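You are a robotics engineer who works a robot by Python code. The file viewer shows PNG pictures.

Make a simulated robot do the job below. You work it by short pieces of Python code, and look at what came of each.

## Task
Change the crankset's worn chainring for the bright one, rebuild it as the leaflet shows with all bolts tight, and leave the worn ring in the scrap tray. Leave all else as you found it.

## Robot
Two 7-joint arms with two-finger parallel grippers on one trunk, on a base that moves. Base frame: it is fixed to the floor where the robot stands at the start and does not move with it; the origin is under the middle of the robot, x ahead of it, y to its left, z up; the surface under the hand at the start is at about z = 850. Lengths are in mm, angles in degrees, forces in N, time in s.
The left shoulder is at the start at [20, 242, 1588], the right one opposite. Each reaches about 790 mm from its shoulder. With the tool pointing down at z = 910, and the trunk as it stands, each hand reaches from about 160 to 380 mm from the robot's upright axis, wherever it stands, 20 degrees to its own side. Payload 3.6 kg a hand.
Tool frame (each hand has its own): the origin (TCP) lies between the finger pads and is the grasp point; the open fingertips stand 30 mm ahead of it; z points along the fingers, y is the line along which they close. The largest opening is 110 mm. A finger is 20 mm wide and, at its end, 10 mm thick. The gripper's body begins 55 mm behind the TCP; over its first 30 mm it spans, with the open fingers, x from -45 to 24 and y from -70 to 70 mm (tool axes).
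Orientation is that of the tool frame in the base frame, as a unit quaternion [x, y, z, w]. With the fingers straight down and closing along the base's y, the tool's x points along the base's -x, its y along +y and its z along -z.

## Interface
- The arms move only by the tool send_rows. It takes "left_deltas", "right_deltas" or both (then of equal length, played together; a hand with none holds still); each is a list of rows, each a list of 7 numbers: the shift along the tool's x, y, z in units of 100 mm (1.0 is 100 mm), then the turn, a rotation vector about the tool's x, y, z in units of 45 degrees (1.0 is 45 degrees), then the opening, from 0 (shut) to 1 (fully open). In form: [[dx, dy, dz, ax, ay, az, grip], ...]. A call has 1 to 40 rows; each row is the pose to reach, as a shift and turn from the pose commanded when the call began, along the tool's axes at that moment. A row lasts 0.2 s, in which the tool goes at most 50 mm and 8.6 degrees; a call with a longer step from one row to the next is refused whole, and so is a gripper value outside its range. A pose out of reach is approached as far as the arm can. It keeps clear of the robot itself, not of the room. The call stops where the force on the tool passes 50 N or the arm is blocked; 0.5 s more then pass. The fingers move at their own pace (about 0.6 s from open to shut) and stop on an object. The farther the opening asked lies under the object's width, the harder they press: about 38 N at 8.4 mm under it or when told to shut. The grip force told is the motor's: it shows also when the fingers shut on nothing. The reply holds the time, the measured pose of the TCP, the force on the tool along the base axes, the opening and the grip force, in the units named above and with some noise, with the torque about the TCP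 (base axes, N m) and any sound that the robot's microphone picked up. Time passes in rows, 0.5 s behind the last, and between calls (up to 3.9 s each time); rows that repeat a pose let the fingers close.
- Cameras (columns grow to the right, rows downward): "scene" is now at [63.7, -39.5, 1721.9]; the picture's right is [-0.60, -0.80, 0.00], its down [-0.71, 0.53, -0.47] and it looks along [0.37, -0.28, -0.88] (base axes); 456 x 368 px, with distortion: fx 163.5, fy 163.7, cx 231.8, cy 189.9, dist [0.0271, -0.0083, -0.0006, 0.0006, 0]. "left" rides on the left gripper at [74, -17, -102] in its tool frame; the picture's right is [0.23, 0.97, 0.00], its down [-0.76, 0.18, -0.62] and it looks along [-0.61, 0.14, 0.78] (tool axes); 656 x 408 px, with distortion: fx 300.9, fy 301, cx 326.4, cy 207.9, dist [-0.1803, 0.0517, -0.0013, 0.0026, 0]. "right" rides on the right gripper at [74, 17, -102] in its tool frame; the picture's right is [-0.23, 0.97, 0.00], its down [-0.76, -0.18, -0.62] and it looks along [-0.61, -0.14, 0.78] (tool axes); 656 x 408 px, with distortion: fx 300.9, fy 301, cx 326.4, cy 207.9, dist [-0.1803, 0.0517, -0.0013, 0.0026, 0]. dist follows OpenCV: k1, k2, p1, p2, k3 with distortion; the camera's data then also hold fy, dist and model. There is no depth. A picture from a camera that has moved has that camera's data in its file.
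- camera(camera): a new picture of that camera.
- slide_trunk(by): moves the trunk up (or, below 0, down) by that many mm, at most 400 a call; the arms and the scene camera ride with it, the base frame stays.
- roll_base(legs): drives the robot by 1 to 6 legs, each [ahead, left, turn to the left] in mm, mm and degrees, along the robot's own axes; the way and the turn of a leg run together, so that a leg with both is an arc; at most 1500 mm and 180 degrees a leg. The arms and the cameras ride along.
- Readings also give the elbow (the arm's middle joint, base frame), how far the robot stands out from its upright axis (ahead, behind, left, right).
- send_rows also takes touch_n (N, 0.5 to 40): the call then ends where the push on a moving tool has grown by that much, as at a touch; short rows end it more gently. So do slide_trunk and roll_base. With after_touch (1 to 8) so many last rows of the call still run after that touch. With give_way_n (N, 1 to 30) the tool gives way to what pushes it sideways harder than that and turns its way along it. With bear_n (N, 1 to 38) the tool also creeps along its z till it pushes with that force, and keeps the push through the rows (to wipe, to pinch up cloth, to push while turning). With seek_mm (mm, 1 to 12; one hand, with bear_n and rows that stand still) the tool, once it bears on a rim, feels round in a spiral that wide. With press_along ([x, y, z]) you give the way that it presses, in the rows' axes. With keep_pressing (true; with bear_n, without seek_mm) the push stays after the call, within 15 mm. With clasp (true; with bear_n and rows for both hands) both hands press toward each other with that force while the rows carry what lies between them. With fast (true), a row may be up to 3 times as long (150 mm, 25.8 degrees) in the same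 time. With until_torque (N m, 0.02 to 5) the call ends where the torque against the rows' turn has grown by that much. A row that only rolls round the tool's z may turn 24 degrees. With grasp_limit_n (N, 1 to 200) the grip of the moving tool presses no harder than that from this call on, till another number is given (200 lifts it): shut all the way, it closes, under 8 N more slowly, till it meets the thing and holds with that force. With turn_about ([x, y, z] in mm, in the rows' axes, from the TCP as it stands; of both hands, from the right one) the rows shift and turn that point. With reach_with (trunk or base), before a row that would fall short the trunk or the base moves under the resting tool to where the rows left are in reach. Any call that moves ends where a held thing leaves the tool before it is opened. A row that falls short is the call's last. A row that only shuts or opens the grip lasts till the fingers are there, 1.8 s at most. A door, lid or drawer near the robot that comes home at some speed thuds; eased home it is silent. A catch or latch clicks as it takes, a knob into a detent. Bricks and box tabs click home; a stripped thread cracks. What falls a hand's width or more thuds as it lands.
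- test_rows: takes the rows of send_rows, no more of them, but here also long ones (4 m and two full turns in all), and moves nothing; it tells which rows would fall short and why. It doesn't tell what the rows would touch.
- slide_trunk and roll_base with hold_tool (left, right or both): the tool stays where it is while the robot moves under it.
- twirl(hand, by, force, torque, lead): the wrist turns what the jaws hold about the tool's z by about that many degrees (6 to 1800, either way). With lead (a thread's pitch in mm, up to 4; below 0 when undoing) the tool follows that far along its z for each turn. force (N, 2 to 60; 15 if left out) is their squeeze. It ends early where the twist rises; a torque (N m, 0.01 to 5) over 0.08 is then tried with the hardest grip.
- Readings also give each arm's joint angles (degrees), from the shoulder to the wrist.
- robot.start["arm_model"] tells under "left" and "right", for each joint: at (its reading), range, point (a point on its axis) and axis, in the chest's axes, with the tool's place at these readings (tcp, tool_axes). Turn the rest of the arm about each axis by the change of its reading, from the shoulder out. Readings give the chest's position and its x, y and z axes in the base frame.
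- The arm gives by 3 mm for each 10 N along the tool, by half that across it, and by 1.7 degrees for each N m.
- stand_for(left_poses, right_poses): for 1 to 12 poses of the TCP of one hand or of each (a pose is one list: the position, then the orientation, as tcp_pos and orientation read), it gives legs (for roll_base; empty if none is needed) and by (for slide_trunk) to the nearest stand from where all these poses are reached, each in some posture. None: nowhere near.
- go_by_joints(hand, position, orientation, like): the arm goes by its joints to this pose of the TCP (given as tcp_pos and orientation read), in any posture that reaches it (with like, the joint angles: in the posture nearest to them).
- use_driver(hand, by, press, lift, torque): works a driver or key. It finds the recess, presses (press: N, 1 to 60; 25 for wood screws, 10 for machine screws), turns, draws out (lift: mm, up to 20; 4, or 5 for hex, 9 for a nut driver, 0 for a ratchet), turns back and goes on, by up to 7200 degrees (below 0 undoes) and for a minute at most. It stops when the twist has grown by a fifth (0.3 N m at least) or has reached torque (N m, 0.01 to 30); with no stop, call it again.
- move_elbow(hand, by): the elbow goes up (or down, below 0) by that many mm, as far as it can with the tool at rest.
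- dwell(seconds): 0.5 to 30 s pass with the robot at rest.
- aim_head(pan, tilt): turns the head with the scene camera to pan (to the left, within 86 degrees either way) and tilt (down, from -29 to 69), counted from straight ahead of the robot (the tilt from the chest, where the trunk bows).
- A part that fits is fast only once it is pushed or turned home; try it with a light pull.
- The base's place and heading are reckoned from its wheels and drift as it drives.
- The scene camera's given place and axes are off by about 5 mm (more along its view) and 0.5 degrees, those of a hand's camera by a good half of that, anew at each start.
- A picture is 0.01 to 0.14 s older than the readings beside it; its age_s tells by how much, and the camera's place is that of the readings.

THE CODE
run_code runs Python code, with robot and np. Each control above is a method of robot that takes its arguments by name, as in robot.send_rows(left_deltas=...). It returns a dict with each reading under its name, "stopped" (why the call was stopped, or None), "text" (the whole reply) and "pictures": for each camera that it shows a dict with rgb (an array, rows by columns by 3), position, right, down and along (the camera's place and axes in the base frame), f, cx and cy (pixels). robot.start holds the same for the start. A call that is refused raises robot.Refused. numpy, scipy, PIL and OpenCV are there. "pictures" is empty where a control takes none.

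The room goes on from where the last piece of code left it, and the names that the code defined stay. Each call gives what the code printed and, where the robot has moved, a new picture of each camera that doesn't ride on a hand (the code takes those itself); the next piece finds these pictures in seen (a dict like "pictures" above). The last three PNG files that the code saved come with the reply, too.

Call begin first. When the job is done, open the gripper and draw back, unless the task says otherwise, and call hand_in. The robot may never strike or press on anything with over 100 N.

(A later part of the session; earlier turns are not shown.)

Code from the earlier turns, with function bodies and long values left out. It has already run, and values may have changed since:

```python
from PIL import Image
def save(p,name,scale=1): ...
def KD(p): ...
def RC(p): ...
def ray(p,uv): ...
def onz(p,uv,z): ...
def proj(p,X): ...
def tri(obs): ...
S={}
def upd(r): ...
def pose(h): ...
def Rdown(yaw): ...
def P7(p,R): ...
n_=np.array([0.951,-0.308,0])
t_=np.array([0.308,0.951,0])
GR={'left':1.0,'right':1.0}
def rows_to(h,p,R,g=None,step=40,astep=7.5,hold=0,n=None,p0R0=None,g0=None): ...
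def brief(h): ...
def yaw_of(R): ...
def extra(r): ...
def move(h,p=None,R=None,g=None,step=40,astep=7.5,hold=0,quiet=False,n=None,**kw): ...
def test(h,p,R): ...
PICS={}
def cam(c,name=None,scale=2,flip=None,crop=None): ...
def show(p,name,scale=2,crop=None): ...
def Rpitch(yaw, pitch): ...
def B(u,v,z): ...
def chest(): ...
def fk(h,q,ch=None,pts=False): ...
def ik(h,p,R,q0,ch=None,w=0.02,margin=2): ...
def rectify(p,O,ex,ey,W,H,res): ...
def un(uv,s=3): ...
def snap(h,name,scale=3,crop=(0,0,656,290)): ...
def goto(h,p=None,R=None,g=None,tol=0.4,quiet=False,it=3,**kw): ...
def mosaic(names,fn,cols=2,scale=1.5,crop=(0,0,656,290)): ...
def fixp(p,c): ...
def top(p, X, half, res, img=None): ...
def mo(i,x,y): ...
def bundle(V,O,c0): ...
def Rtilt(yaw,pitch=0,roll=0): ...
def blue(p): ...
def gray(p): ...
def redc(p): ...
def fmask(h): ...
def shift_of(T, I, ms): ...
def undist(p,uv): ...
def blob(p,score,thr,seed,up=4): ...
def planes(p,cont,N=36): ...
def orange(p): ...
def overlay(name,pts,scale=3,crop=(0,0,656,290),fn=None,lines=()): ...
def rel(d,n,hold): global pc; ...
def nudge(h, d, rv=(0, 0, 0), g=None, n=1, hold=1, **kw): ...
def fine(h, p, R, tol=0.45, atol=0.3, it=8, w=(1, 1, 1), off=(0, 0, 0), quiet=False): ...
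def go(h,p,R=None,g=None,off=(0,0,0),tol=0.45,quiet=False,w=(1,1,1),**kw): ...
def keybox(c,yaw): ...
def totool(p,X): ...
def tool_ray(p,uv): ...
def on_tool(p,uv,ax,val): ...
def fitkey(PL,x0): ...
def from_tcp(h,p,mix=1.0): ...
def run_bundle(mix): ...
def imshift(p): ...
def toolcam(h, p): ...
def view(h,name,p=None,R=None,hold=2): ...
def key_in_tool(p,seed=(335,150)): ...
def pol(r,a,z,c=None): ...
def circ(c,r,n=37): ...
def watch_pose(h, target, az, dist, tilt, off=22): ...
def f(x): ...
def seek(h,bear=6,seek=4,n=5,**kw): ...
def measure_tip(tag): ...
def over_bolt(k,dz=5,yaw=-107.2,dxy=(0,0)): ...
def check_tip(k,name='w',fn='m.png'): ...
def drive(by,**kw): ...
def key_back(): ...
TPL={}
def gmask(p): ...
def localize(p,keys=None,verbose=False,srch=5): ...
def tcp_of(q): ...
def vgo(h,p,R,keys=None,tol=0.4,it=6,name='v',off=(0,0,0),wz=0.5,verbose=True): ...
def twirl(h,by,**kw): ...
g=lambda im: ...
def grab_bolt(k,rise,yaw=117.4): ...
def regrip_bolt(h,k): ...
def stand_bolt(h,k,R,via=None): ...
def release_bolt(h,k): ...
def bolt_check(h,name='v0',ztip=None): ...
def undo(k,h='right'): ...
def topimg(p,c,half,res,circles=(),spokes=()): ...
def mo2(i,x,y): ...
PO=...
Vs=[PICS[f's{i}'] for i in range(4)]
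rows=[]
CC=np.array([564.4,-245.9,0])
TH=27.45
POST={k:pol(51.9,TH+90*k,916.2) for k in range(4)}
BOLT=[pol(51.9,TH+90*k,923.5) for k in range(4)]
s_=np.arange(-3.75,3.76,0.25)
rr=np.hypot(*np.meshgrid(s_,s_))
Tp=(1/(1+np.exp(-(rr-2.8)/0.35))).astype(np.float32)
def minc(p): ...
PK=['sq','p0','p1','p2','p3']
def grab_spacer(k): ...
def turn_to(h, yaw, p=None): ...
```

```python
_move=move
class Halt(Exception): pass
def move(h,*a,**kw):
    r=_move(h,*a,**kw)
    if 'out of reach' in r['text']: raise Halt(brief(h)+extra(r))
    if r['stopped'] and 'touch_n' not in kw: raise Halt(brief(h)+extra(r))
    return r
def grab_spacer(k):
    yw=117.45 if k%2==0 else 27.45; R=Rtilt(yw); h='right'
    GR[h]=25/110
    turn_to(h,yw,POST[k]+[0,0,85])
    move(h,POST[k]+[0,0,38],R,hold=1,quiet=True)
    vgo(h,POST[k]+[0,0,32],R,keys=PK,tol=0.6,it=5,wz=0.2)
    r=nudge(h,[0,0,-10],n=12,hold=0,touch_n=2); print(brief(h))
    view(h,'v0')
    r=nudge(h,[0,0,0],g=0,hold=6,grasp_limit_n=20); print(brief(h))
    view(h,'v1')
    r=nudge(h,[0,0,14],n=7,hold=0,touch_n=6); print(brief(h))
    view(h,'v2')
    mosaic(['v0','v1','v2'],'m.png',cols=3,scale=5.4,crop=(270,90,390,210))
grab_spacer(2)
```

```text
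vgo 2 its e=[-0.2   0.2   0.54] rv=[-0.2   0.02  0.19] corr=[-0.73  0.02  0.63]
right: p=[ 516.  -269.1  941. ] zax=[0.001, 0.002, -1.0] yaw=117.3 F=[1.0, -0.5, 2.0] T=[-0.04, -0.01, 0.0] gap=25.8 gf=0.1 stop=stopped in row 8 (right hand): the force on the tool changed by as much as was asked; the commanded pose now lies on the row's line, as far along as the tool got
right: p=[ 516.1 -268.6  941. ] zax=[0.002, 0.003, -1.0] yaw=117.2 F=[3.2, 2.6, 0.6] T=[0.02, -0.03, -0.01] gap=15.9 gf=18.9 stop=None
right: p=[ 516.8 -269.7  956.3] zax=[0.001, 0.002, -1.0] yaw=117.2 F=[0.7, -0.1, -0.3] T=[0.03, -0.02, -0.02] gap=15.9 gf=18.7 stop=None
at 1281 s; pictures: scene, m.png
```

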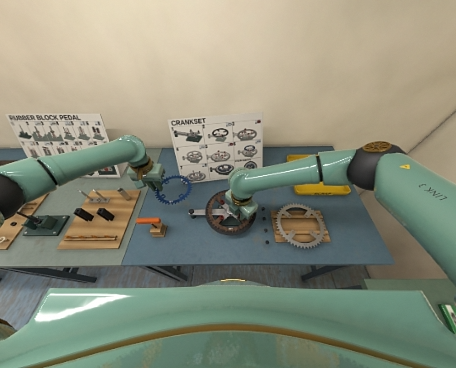

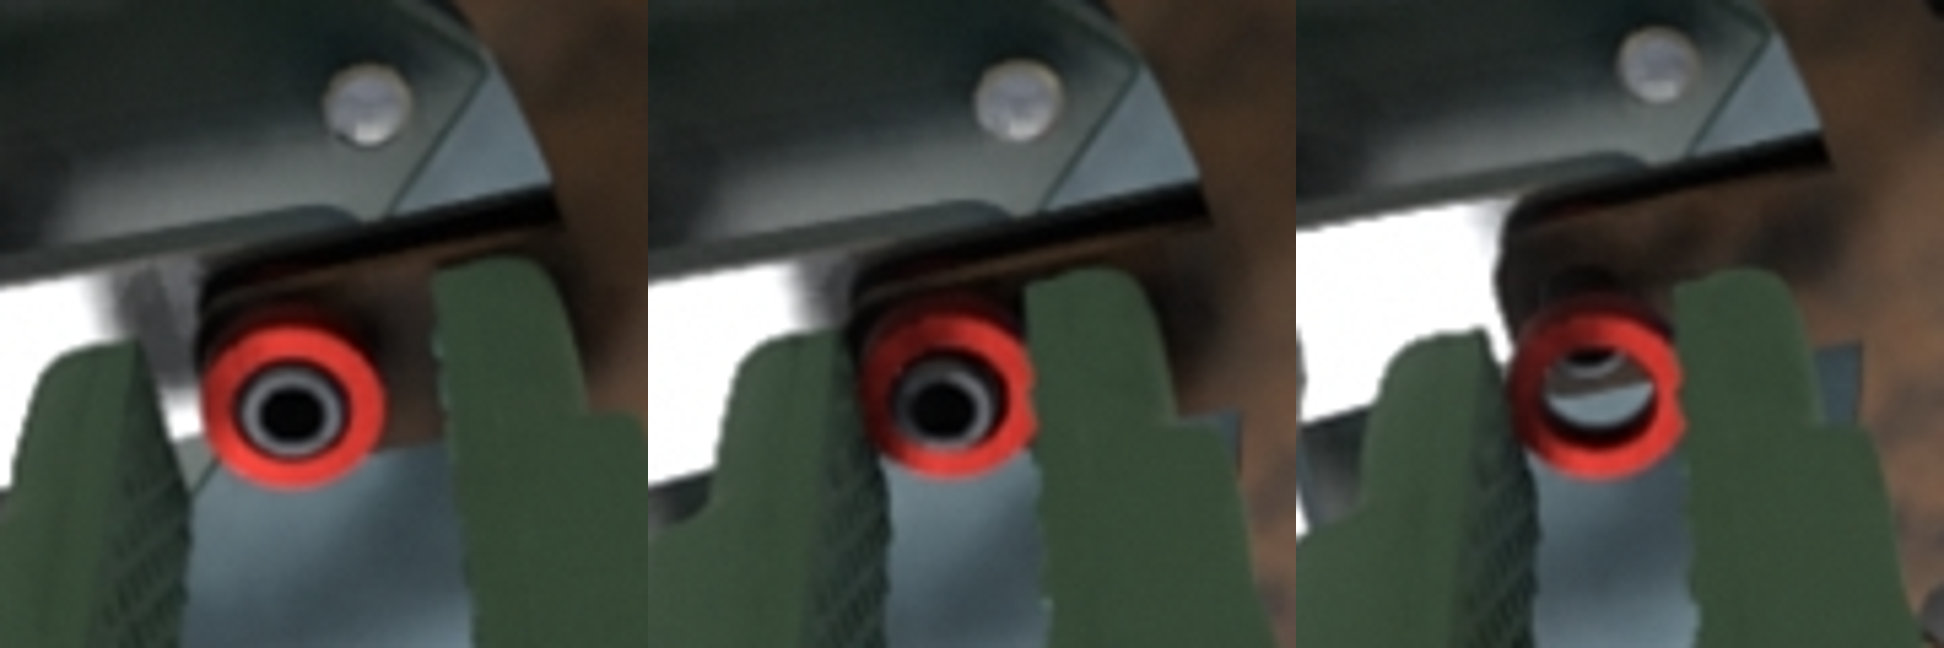

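```python
SP={2:B(458,-150,850),3:B(458,-105,850),1:B(458,-60,850),0:B(458,-15,850)}
SPAT={}
def lay_spacer(k):
    h='right'; R=Rtilt(72.4)
    nudge(h,[0,0,30],n=2,hold=0)
    turn_to(h,72.4,SP[k]+[0,0,135])
    move(h,SP[k]+[0,0,40],R,step=25,hold=1,quiet=True)
    r=move(h,SP[k]+[0,0,25],R,step=1.2,touch_n=2,quiet=True)
    nudge(h,[0,0,0],g=26/110,hold=3); SPAT[k]=pose(h)[0].copy(); view(h,f'sp{k}')
    nudge(h,[0,0,25],n=4,hold=0); nudge(h,[0,0,85],n=3,hold=0)
lay_spacer(2)
for k in (3,):
    grab_spacer(k)
    if not 14<S['right_finger_gap']<18: raise Halt('gap')
    lay_spacer(k)
mosaic(['sp2','sp3'],'a.png',cols=2,scale=5.4,crop=(270,90,390,210))
```

```text
right: p=[ 387.5 -283.6  880. ] zax=[-0.0, -0.003, -1.0] yaw=72.4 F=[0.4, 1.2, 1.2] T=[0.04, -0.01, 0.04] gap=15.9 gf=19.2 stop=stopped in row 10 (right hand): the force on the tool changed by as much as was asked; the commanded pose now lies on the row's line, as far along as the tool got right joints allow a turn about the tool's z of: [150.0, -210.0] | stopped in row 10 (right hand): the force on the tool changed by as much as was asked; the commanded pose now lies on the row's line, as far along as the tool got
vgo 1 its e=[0.25 0.09 0.1 ] rv=[0.18 0.16 0.26] corr=[-0.61  0.77  0.07]
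right: p=[ 589.1 -290.1  940.6] zax=[0.0, -0.002, -1.0] yaw=27.3 F=[-0.6, -0.1, 1.6] T=[-0.03, 0.0, -0.02] gap=25.6 gf=0.0 stop=stopped in row 12 (right hand): the force on the tool changed by as much as was asked; the commanded pose now lies on the row's line, as far along as the tool got
right: p=[ 588.2 -291.5  939.7] zax=[0.0, -0.002, -1.0] yaw=27.3 F=[-0.8, 0.4, 0.4] T=[-0.03, 0.03, -0.04] gap=16.1 gf=18.9 stop=None
right: p=[ 588.9 -291.1  953.1] zax=[0.0, -0.002, -1.0] yaw=27.3 F=[-1.1, 0.6, 0.0] T=[0.0, -0.02, 0.03] gap=16.1 gf=18.5 stop=None
right: p=[ 403.3 -238.6  880.2] zax=[0.002, -0.006, -1.0] yaw=72.3 F=[-0.7, -0.1, 0.9] T=[0.01, 0.03, 0.02] gap=16.1 gf=18.3 stop=stopped in row 14 (right hand): the force on the tool changed by as much as was asked; the commanded pose now lies on the row's line, as far along as the tool got right joints allow a turn about the tool's z of: [150.0, -210.0] | stopped in row 14 (right hand): the force on the tool changed by as much as was asked; the commanded pose now lies on the row's line, as far along as the tool got
at 1312 s; pictures: scene, m.png, a.png
```

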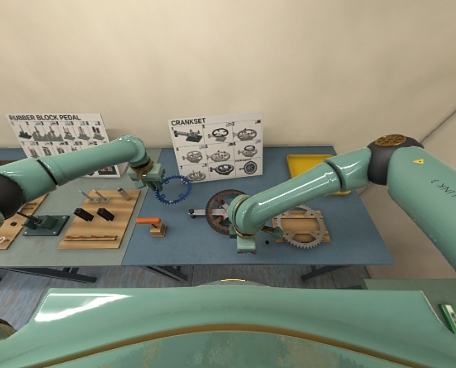

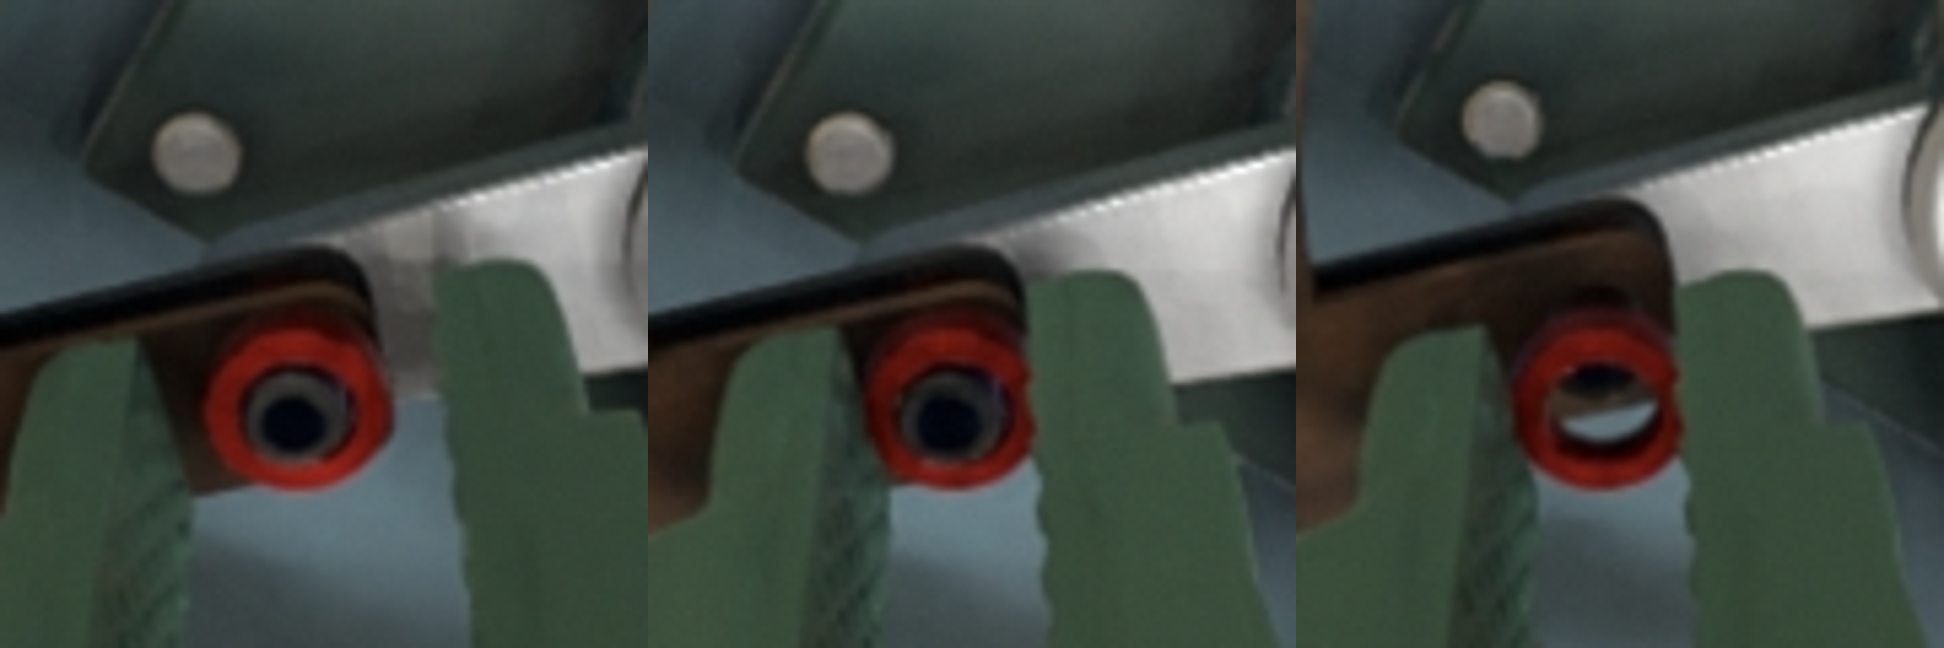

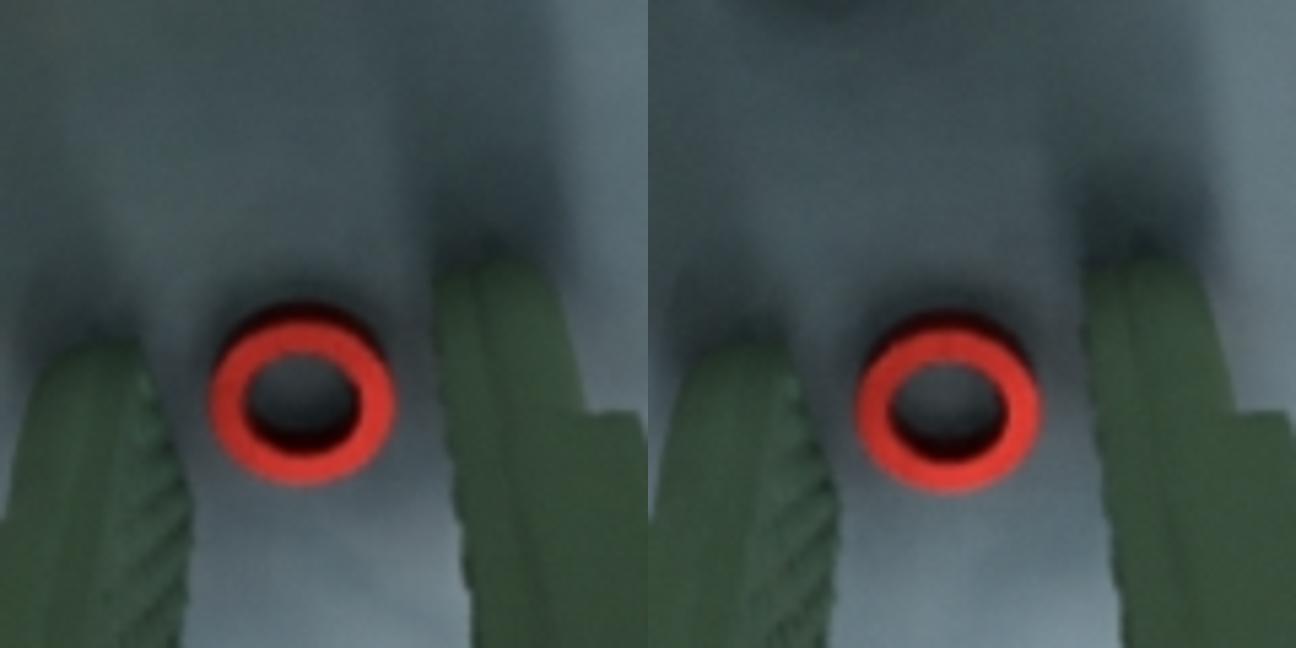

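```python
for k in (1,0):
    grab_spacer(k)
    if not 14<S['right_finger_gap']<18: raise Halt('gap')
    lay_spacer(k)
GR['right']=1.0
turn_to('right',72.4,CC+[-30,-20,1030])
q,_=localize(view('right','t1'),keys=PK,verbose=True); PICS['t1']=q
show(q,'a',2)
Image.fromarray(topimg(q,CC+[0,0,910.6],112,0.18,[(CC,79.5),(CC,100)]+[(b,5) for b in BOLT],[(pol(50,TH+45+90*k,0),pol(110,TH+45+90*k,0)) for k in range(4)])).save('m.png')
```

```text
vgo 5 its e=[-0.61  0.27 -1.74] rv=[ 0.09  0.13 -0.08] corr=[ 0.03 -0.2   0.37]
right: p=[ 540.5 -200.5  940.5] zax=[0.0, 0.0, -1.0] yaw=27.7 F=[0.3, -1.3, 1.8] T=[-0.01, 0.0, 0.01] gap=24.8 gf=0.0 stop=stopped in row 11 (right hand): the force on the tool changed by as much as was asked; the commanded pose now lies on the row's line, as far along as the tool got
right: p=[ 540.2 -200.8  940.5] zax=[0.001, 0.004, -1.0] yaw=27.7 F=[-0.4, -1.0, 1.1] T=[0.0, 0.02, -0.01] gap=15.9 gf=17.5 stop=None
right: p=[ 540.9 -198.9  953.3] zax=[0.001, 0.004, -1.0] yaw=27.4 F=[-0.2, -0.2, 0.5] T=[0.02, 0.02, -0.01] gap=15.9 gf=17.8 stop=None
right: p=[ 416.4 -199.5  880.2] zax=[0.0, 0.0, -1.0] yaw=72.6 F=[-0.5, 0.1, 0.7] T=[-0.03, 0.03, 0.04] gap=15.9 gf=17.7 stop=stopped in row 11 (right hand): the force on the tool changed by as much as was asked; the commanded pose now lies on the row's line, as far along as the tool got right joints allow a turn about the tool's z of: [170.0, -210.0] | stopped in row 11 (right hand): the force on the tool changed by as much as was asked; the commanded pose now lies on the row's line, as far along as the tool got
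vgo 3 its e=[-0.27 -0.16  0.33] rv=[-0.19  0.07 -0.02] corr=[-1.16 -0.49 -0.24]
right: p=[ 610.  -222.6  940.6] zax=[-0.001, 0.003, -1.0] yaw=117.5 F=[-0.1, -0.2, 0.4] T=[0.0, 0.0, -0.01] gap=25.2 gf=0.1 stop=stopped in row 10 (right hand): the force on the tool changed by as much as was asked; the commanded pose now lies on the row's line, as far along as the tool got
right: p=[ 612.8 -222.8  940.5] zax=[-0.002, 0.001, -1.0] yaw=117.5 F=[-0.3, -0.5, 1.3] T=[0.0, -0.02, 0.01] gap=16.0 gf=18.4 stop=None
right: p=[ 611.4 -223.1  955.8] zax=[-0.002, 0.001, -1.0] yaw=117.5 F=[0.8, 0.0, 0.2] T=[0.02, -0.02, 0.03] gap=16.0 gf=17.8 stop=None
right: p=[ 432.2 -156.3  880.3] zax=[0.002, 0.001, -1.0] yaw=72.4 F=[-0.5, -0.2, 0.6] T=[-0.03, 0.01, 0.03] gap=16.0 gf=17.8 stop=stopped in row 11 (right hand): the force on the tool changed by as much as was asked; the commanded pose now lies on the row's line, as far along as the tool got right joints allow a turn about the tool's z of: [160.0, -200.0] | stopped in row 11 (right hand): the force on the tool changed by as much as was asked; the commanded pose now lies on the row's line, as far along as the tool got
['sq', 'p0', 'p1', 'p2', 'p3'] [ 0.04 -0.97 -0.6 ] 0.16
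at 1356 s; pictures: scene, a.png, m.png
```

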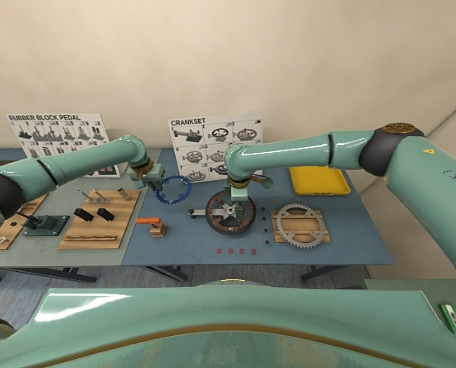

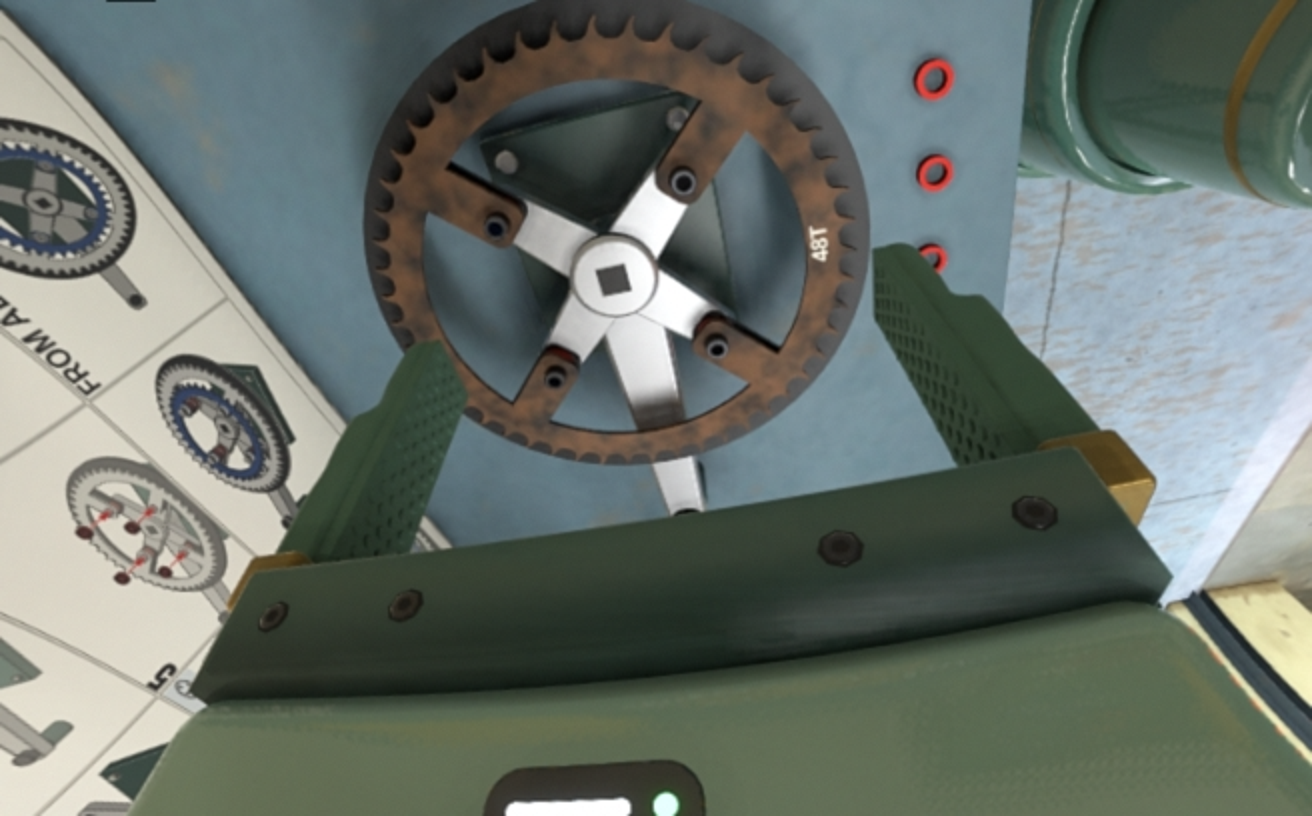

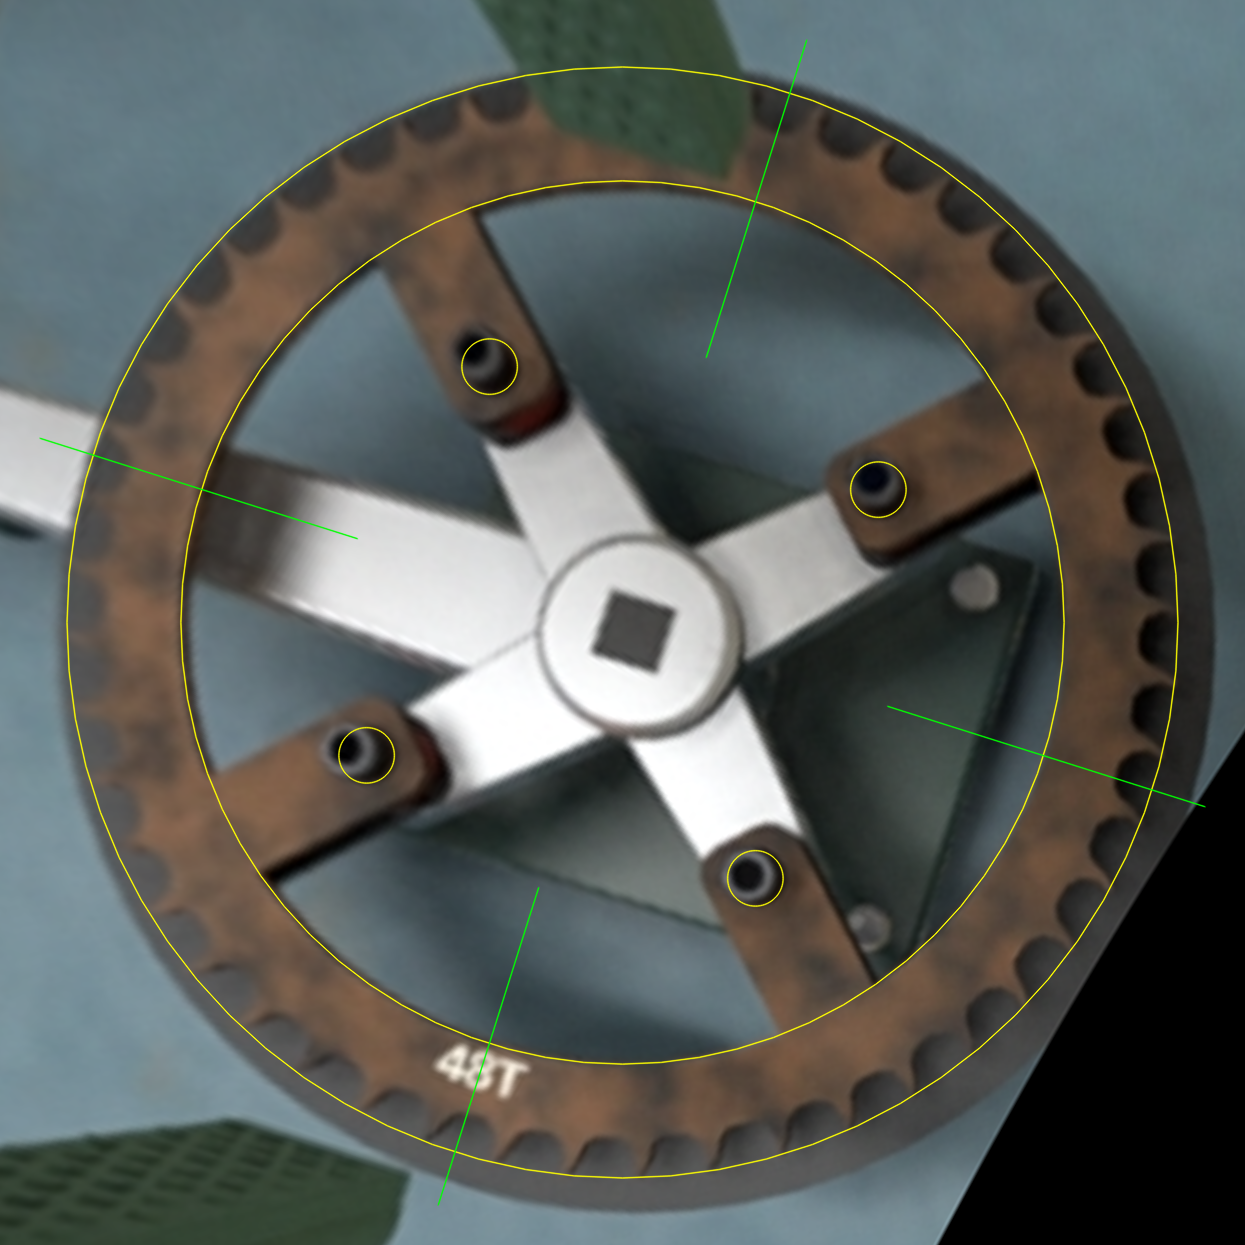

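```python
turn_to('right',30,B(620,-440,1080))
view('right','y0',B(660,-470,1080),Rtilt(0,15))
view('right','y1',B(700,-400,1080),Rtilt(-50,15))
mosaic(['y0','y1'],'m.png')
sc=cam('scene'); PICS['sc']=sc; show(sc,'a',6,(250,130,400,270))
```

```text
at 1362 s; pictures: scene, m.png, a.png
```

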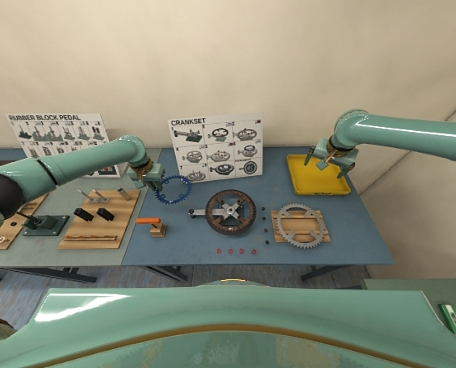

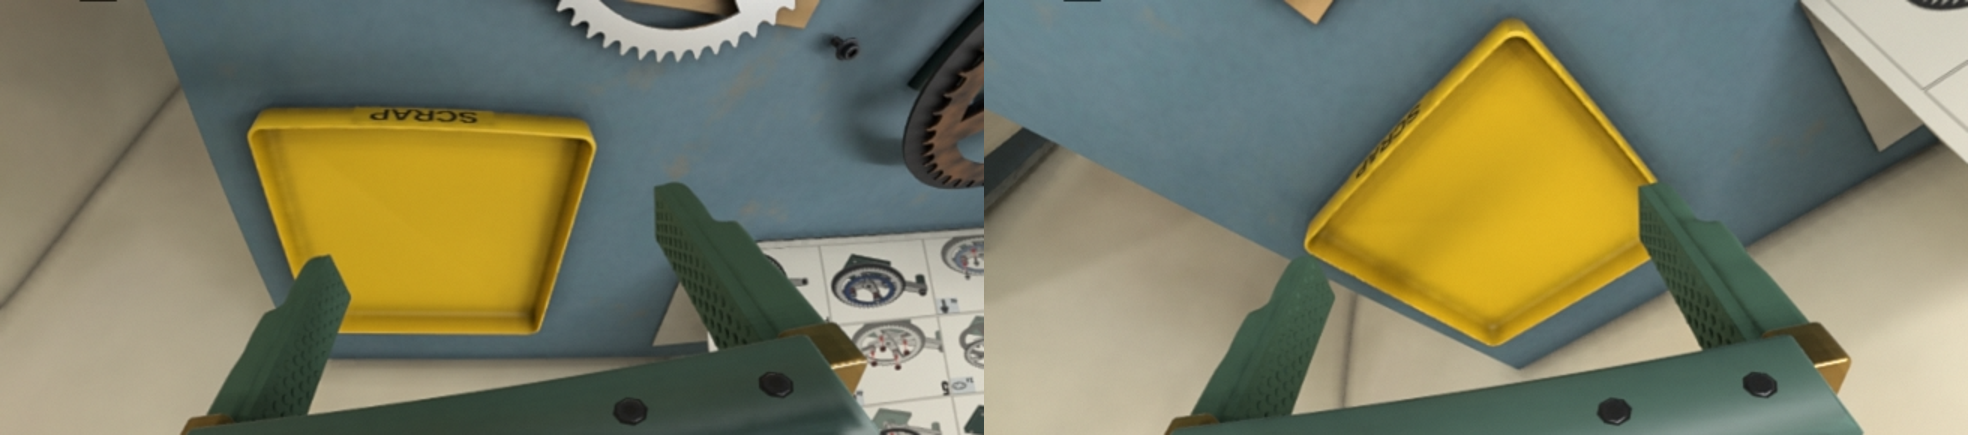

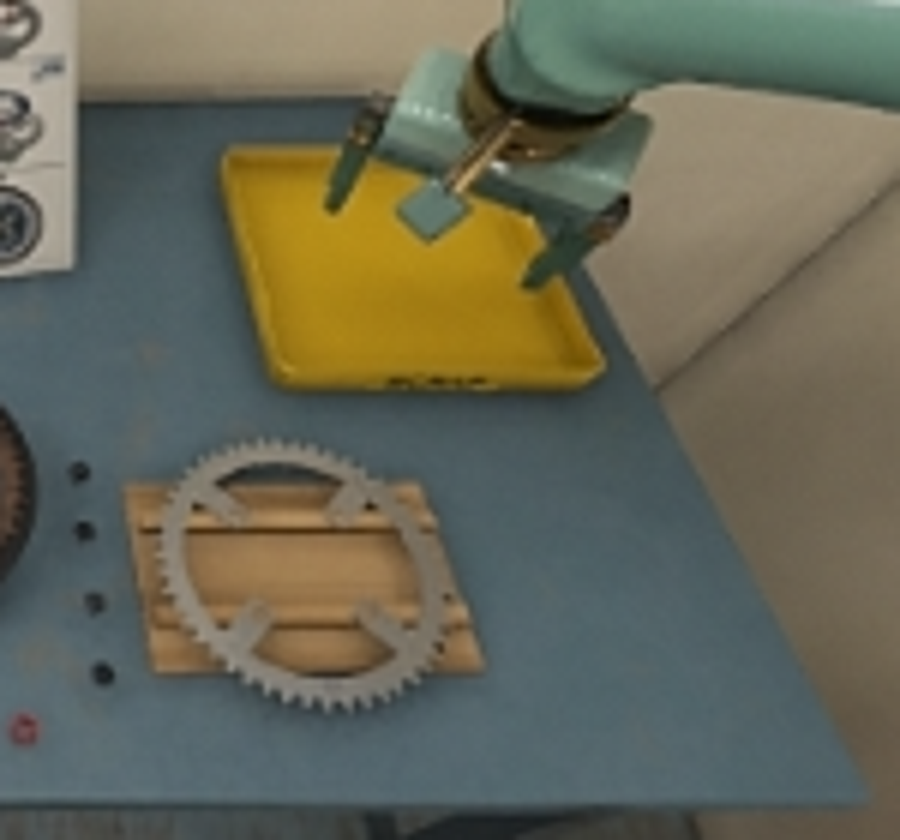

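```python
def UV(X): return np.array([X@n_,X@t_,X[2]])
y0,y1=PICS['y0'],PICS['y1']
X,e=tri([(y0,mo(0,593,143)),(y1,mo(1,1517,35))]); print('NL',UV(X),e)
X2,e=tri([(y0,mo(0,252,132)),(y1,mo(1,1308,243))]); print('NR',UV(X2),e)
print('FL',UV(onz(y0,mo(0,538,332),X[2])),'FR',UV(onz(y1,mo(1,1494,343),X[2])))
for u,v,yw in ((760,-505,72.4),(775,-500,72.4),(765,-480,55)):
    print(u,v,test('right',B(u,v,884),Rtilt(yw)))
    try: print(robot.stand_for(right_poses=[P7(B(u,v,884),Rtilt(yw)),P7(B(u,v,960),Rtilt(yw))])['text'])
    except Exception as e: print(e)
```

```text
NL [ 725.2  -374.26  887.92] [0.7553114628903534, 0.930981162253675]
NR [ 727.53 -611.52  877.56] [0.754180596859133, 0.6072447544922126]
FL [ 958.86 -371.49  887.92] FR [ 955.51 -605.64  887.92]
760 -505 right hand would fall short: row 4 (row 4: the arm is stretched; short by 50.0 mm and 27.0 degrees; the last pose is in reach with the trunk moved by -200.0 mm; with reach_with the robot looks for a place from which the rows are in reach)
legs: [[75.0, 0.0, 0.0]]
by: -200.0
775 -500 right hand would fall short: row 4 (row 4: the arm is stretched; short by 59.0 mm and 32.0 degrees; the last pose is in reach with the trunk moved by -200.0 mm; with reach_with the robot looks for a place from which the rows are in reach)
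legs: [[75.0, -75.0, 0.0]]
by: -200.0
765 -480 right hand would fall short: row 4 (row 4: the arm is stretched; short by 46.0 mm and 22.0 degrees; the last pose is in reach with the trunk moved by -200.0 mm; with reach_with the robot looks for a place from which the rows are in reach)
legs: [[75.0, 0.0, 0.0]]
by: -200.0
at 1362 s; pictures: scene
```

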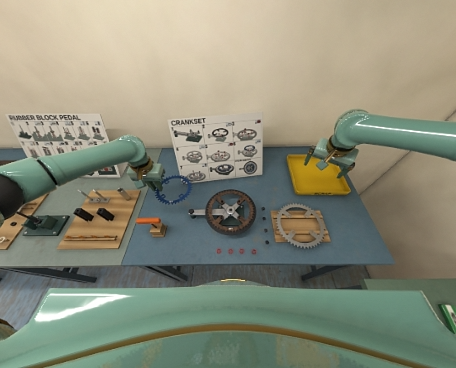

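```python
turn_to('right',60,B(520,-400,1060))
print(test('right',B(440,-380,1020),Rtilt(105,30)))
p=view('right','body',B(440,-380,1020),Rtilt(105,30))
L=[np.array([B(u,-73,z) for z in np.linspace(500,1300,30)]) for u in (184,284,334,408)]+[np.array([B(u,-73,z) for u in np.linspace(100,500,30)]) for z in (850,950,1050)]
im=overlay('body',[],3,(0,0,656,290),lines=L); Image.fromarray(im).rotate(180).save('m.png')
```

```text
every row is in reach
at 1367 s; pictures: scene, m.png
```

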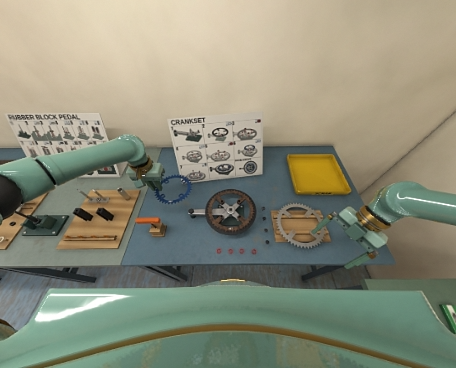

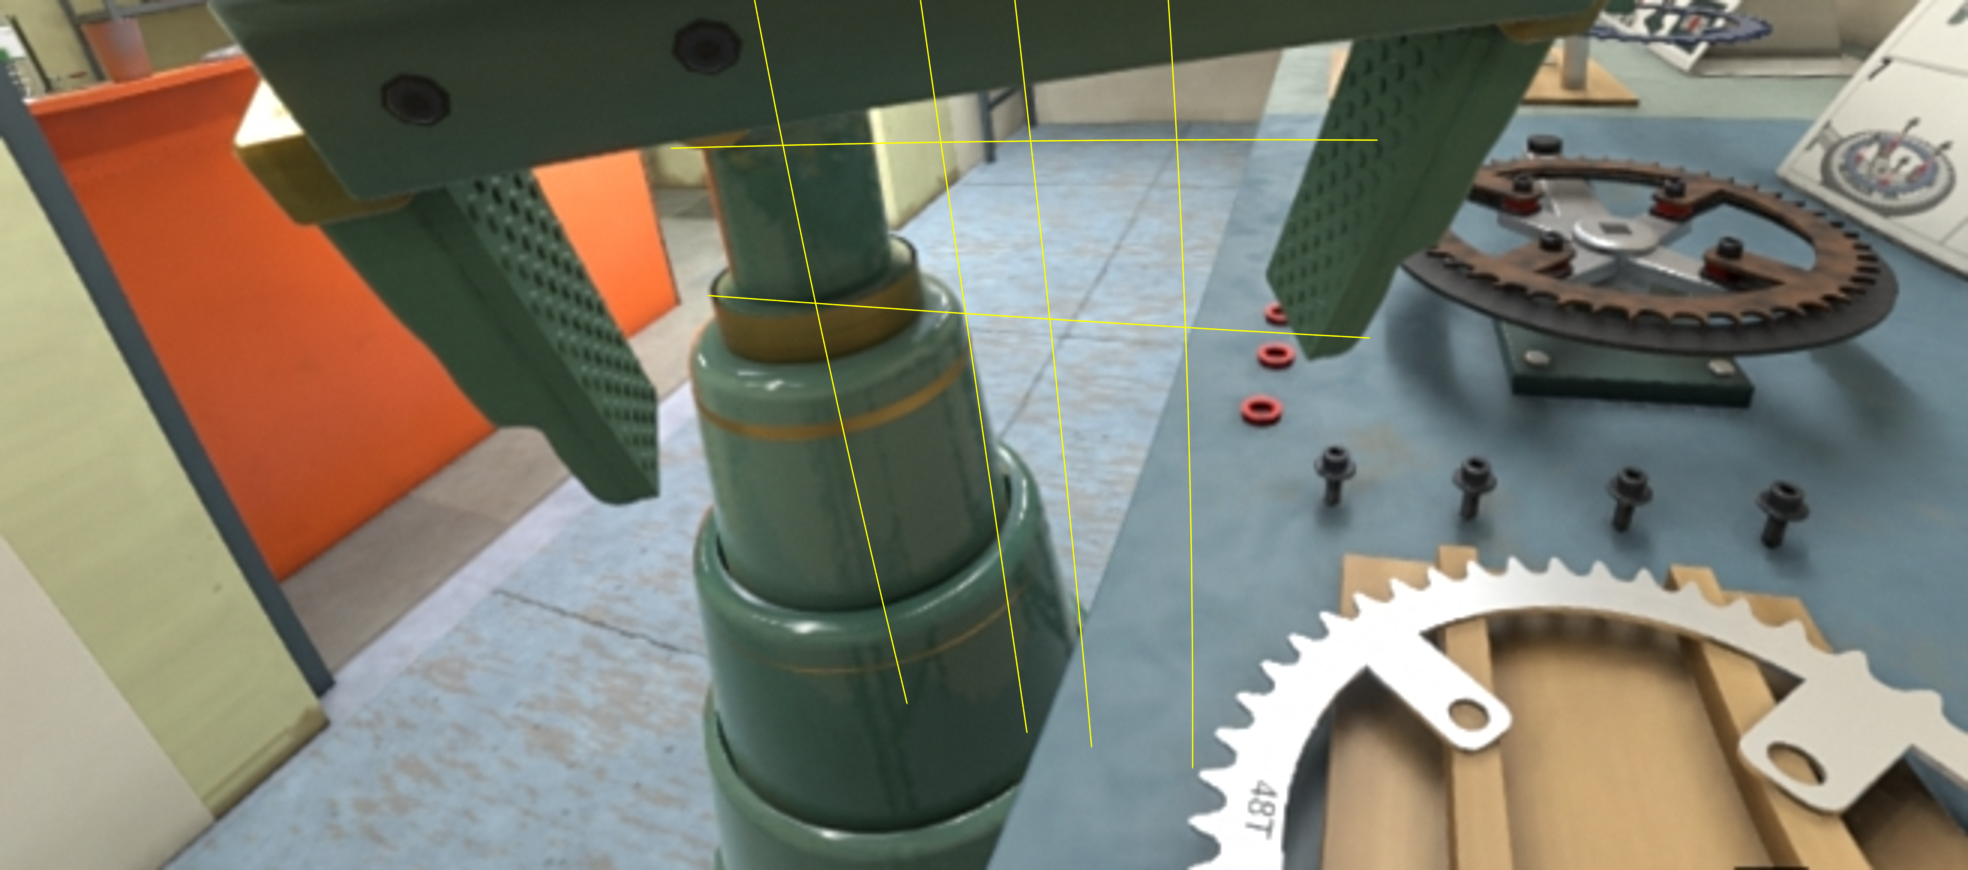

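```python
print(test('right',B(450,-360,1130),Rtilt(105,60)))
p=view('right','body',B(450,-360,1130),Rtilt(105,60))
L=[np.array([B(u,-73,z) for z in np.linspace(800,1300,30)]) for u in (184,284,334,408)]+[np.array([B(u,-73,z) for u in np.linspace(100,500,30)]) for z in (950,1050,1150)]
im=overlay('body',[],3,(0,0,656,290),lines=L); Image.fromarray(im).rotate(180).save('m.png')
```

```text
every row is in reach
at 1370 s; pictures: scene, m.png
```

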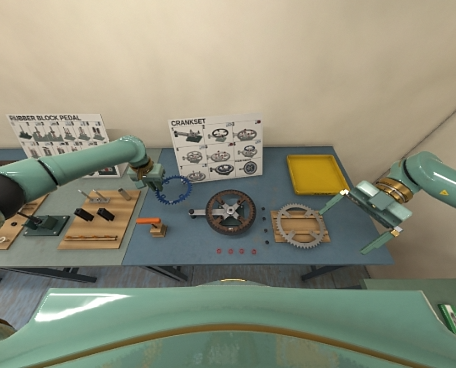

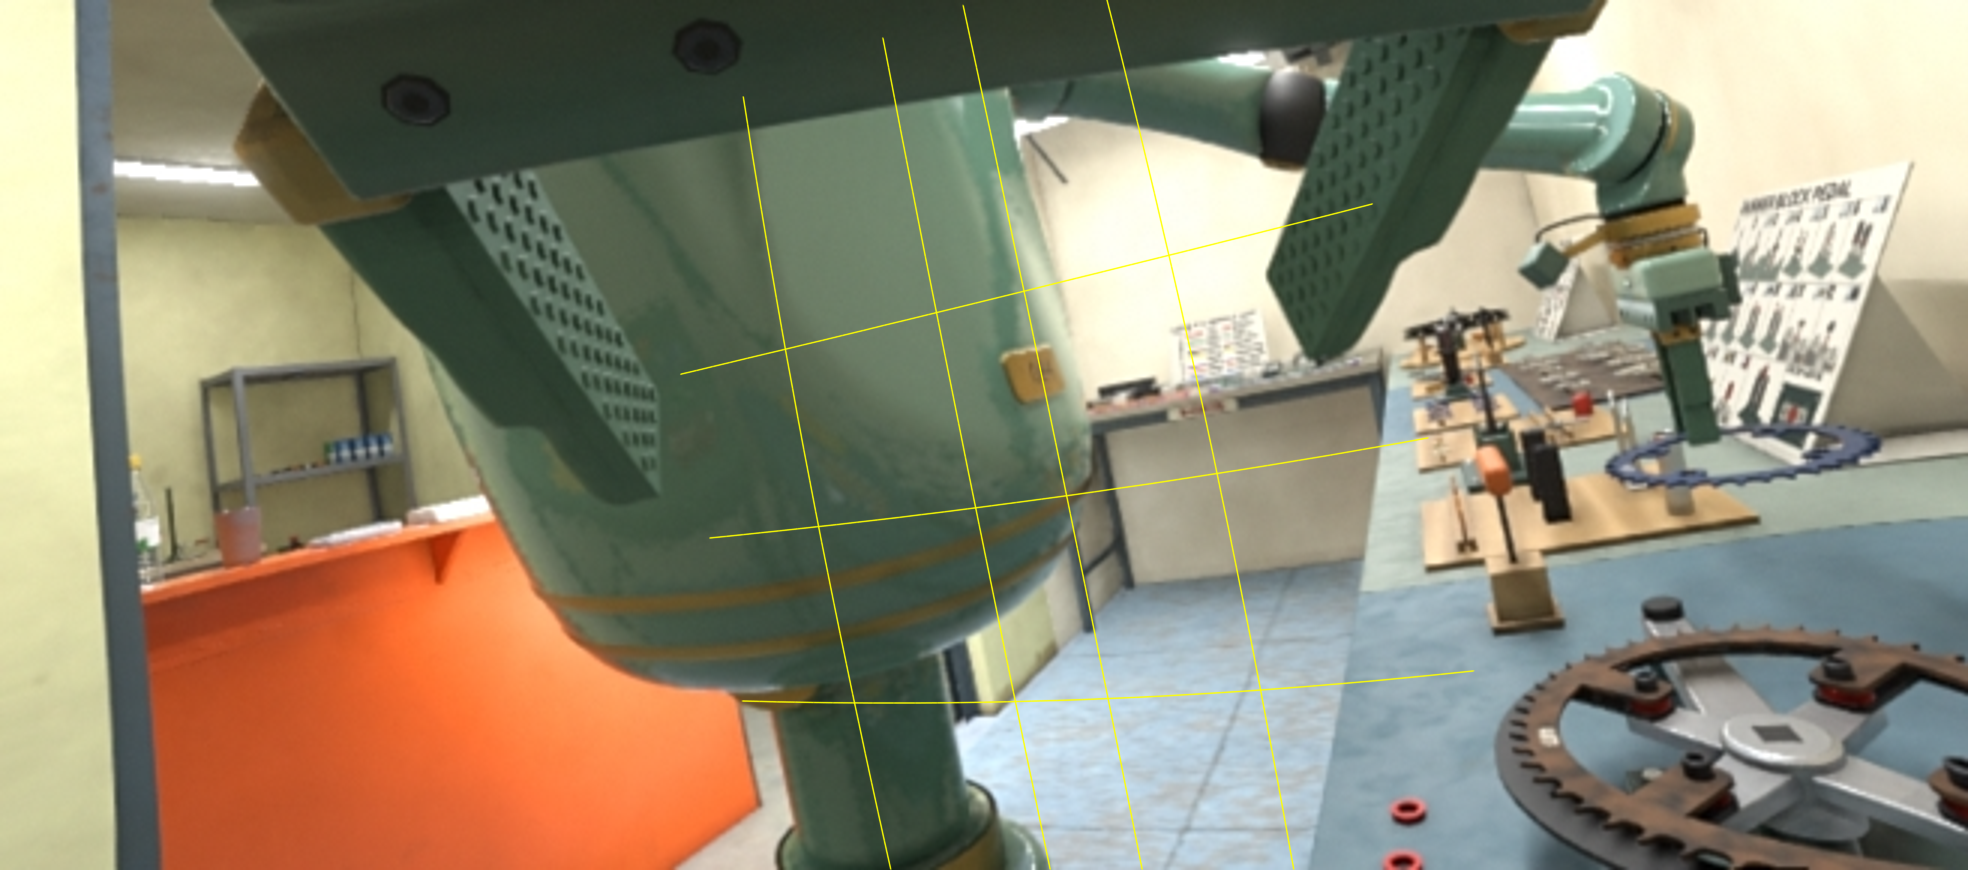

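```python
move('right',B(540,-260,1080),Rtilt(72.45),g=33/110,quiet=True)
RW=Rtilt(72.45); GW=pol(89.3,162.45,935.8)
move('right',GW+[0,0,70],RW,quiet=True); move('right',GW+[0,0,20],RW,hold=1,quiet=True)
vgo('right',GW+[0,0,12],RW,keys=PK,tol=0.7,it=4)
vgo('right',GW,RW,keys=PK,tol=0.7,it=4); print(brief('right'))
r=nudge('right',[0,0,0],g=0,hold=6,grasp_limit_n=200); print(brief('right'))
q,_=localize(view('right','worn_grip'),keys=PK,verbose=True); print(tcp_of(q)[0]); show(q,'a',2)
r=nudge('right',[0,0,14],n=10,hold=1,touch_n=8); print(brief('right'),extra(r))
show(view('right','v'),'m',2)
```

```text
vgo 4 its e=[0.89 0.25 0.1 ] rv=[-0.3   0.11 -0.01] corr=[-0.04  0.14  0.84]
vgo 2 its e=[-0.34 -0.43 -0.34] rv=[ 0.17 -0.14 -0.07] corr=[ 0.9  -0.68  1.28]
right: p=[ 478.5 -217.7  934.4] zax=[-0.001, -0.006, -1.0] yaw=72.6 F=[0.1, 0.5, -0.2] T=[0.0, 0.01, -0.01] gap=32.7 gf=0.0 stop=None
right: p=[ 478.2 -220.5  933.9] zax=[-0.002, 0.006, -1.0] yaw=72.6 F=[-2.5, 2.2, 0.1] T=[0.02, 0.13, 0.03] gap=20.2 gf=38.0 stop=None
['sq', 'p0', 'p2', 'p3'] [-0.41  0.08  0.77] 0.36
[ 479.35 -219.25  935.24]
right: p=[ 478.2 -218.6  947.8] zax=[0.004, 0.001, -1.0] yaw=72.5 F=[0.0, 0.2, -1.0] T=[-0.01, 0.03, -0.01] gap=20.2 gf=38.1 stop=None right joints allow a turn about the tool's z of: [160.0, -190.0]
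at 1384 s; pictures: scene, a.png, m.png
```

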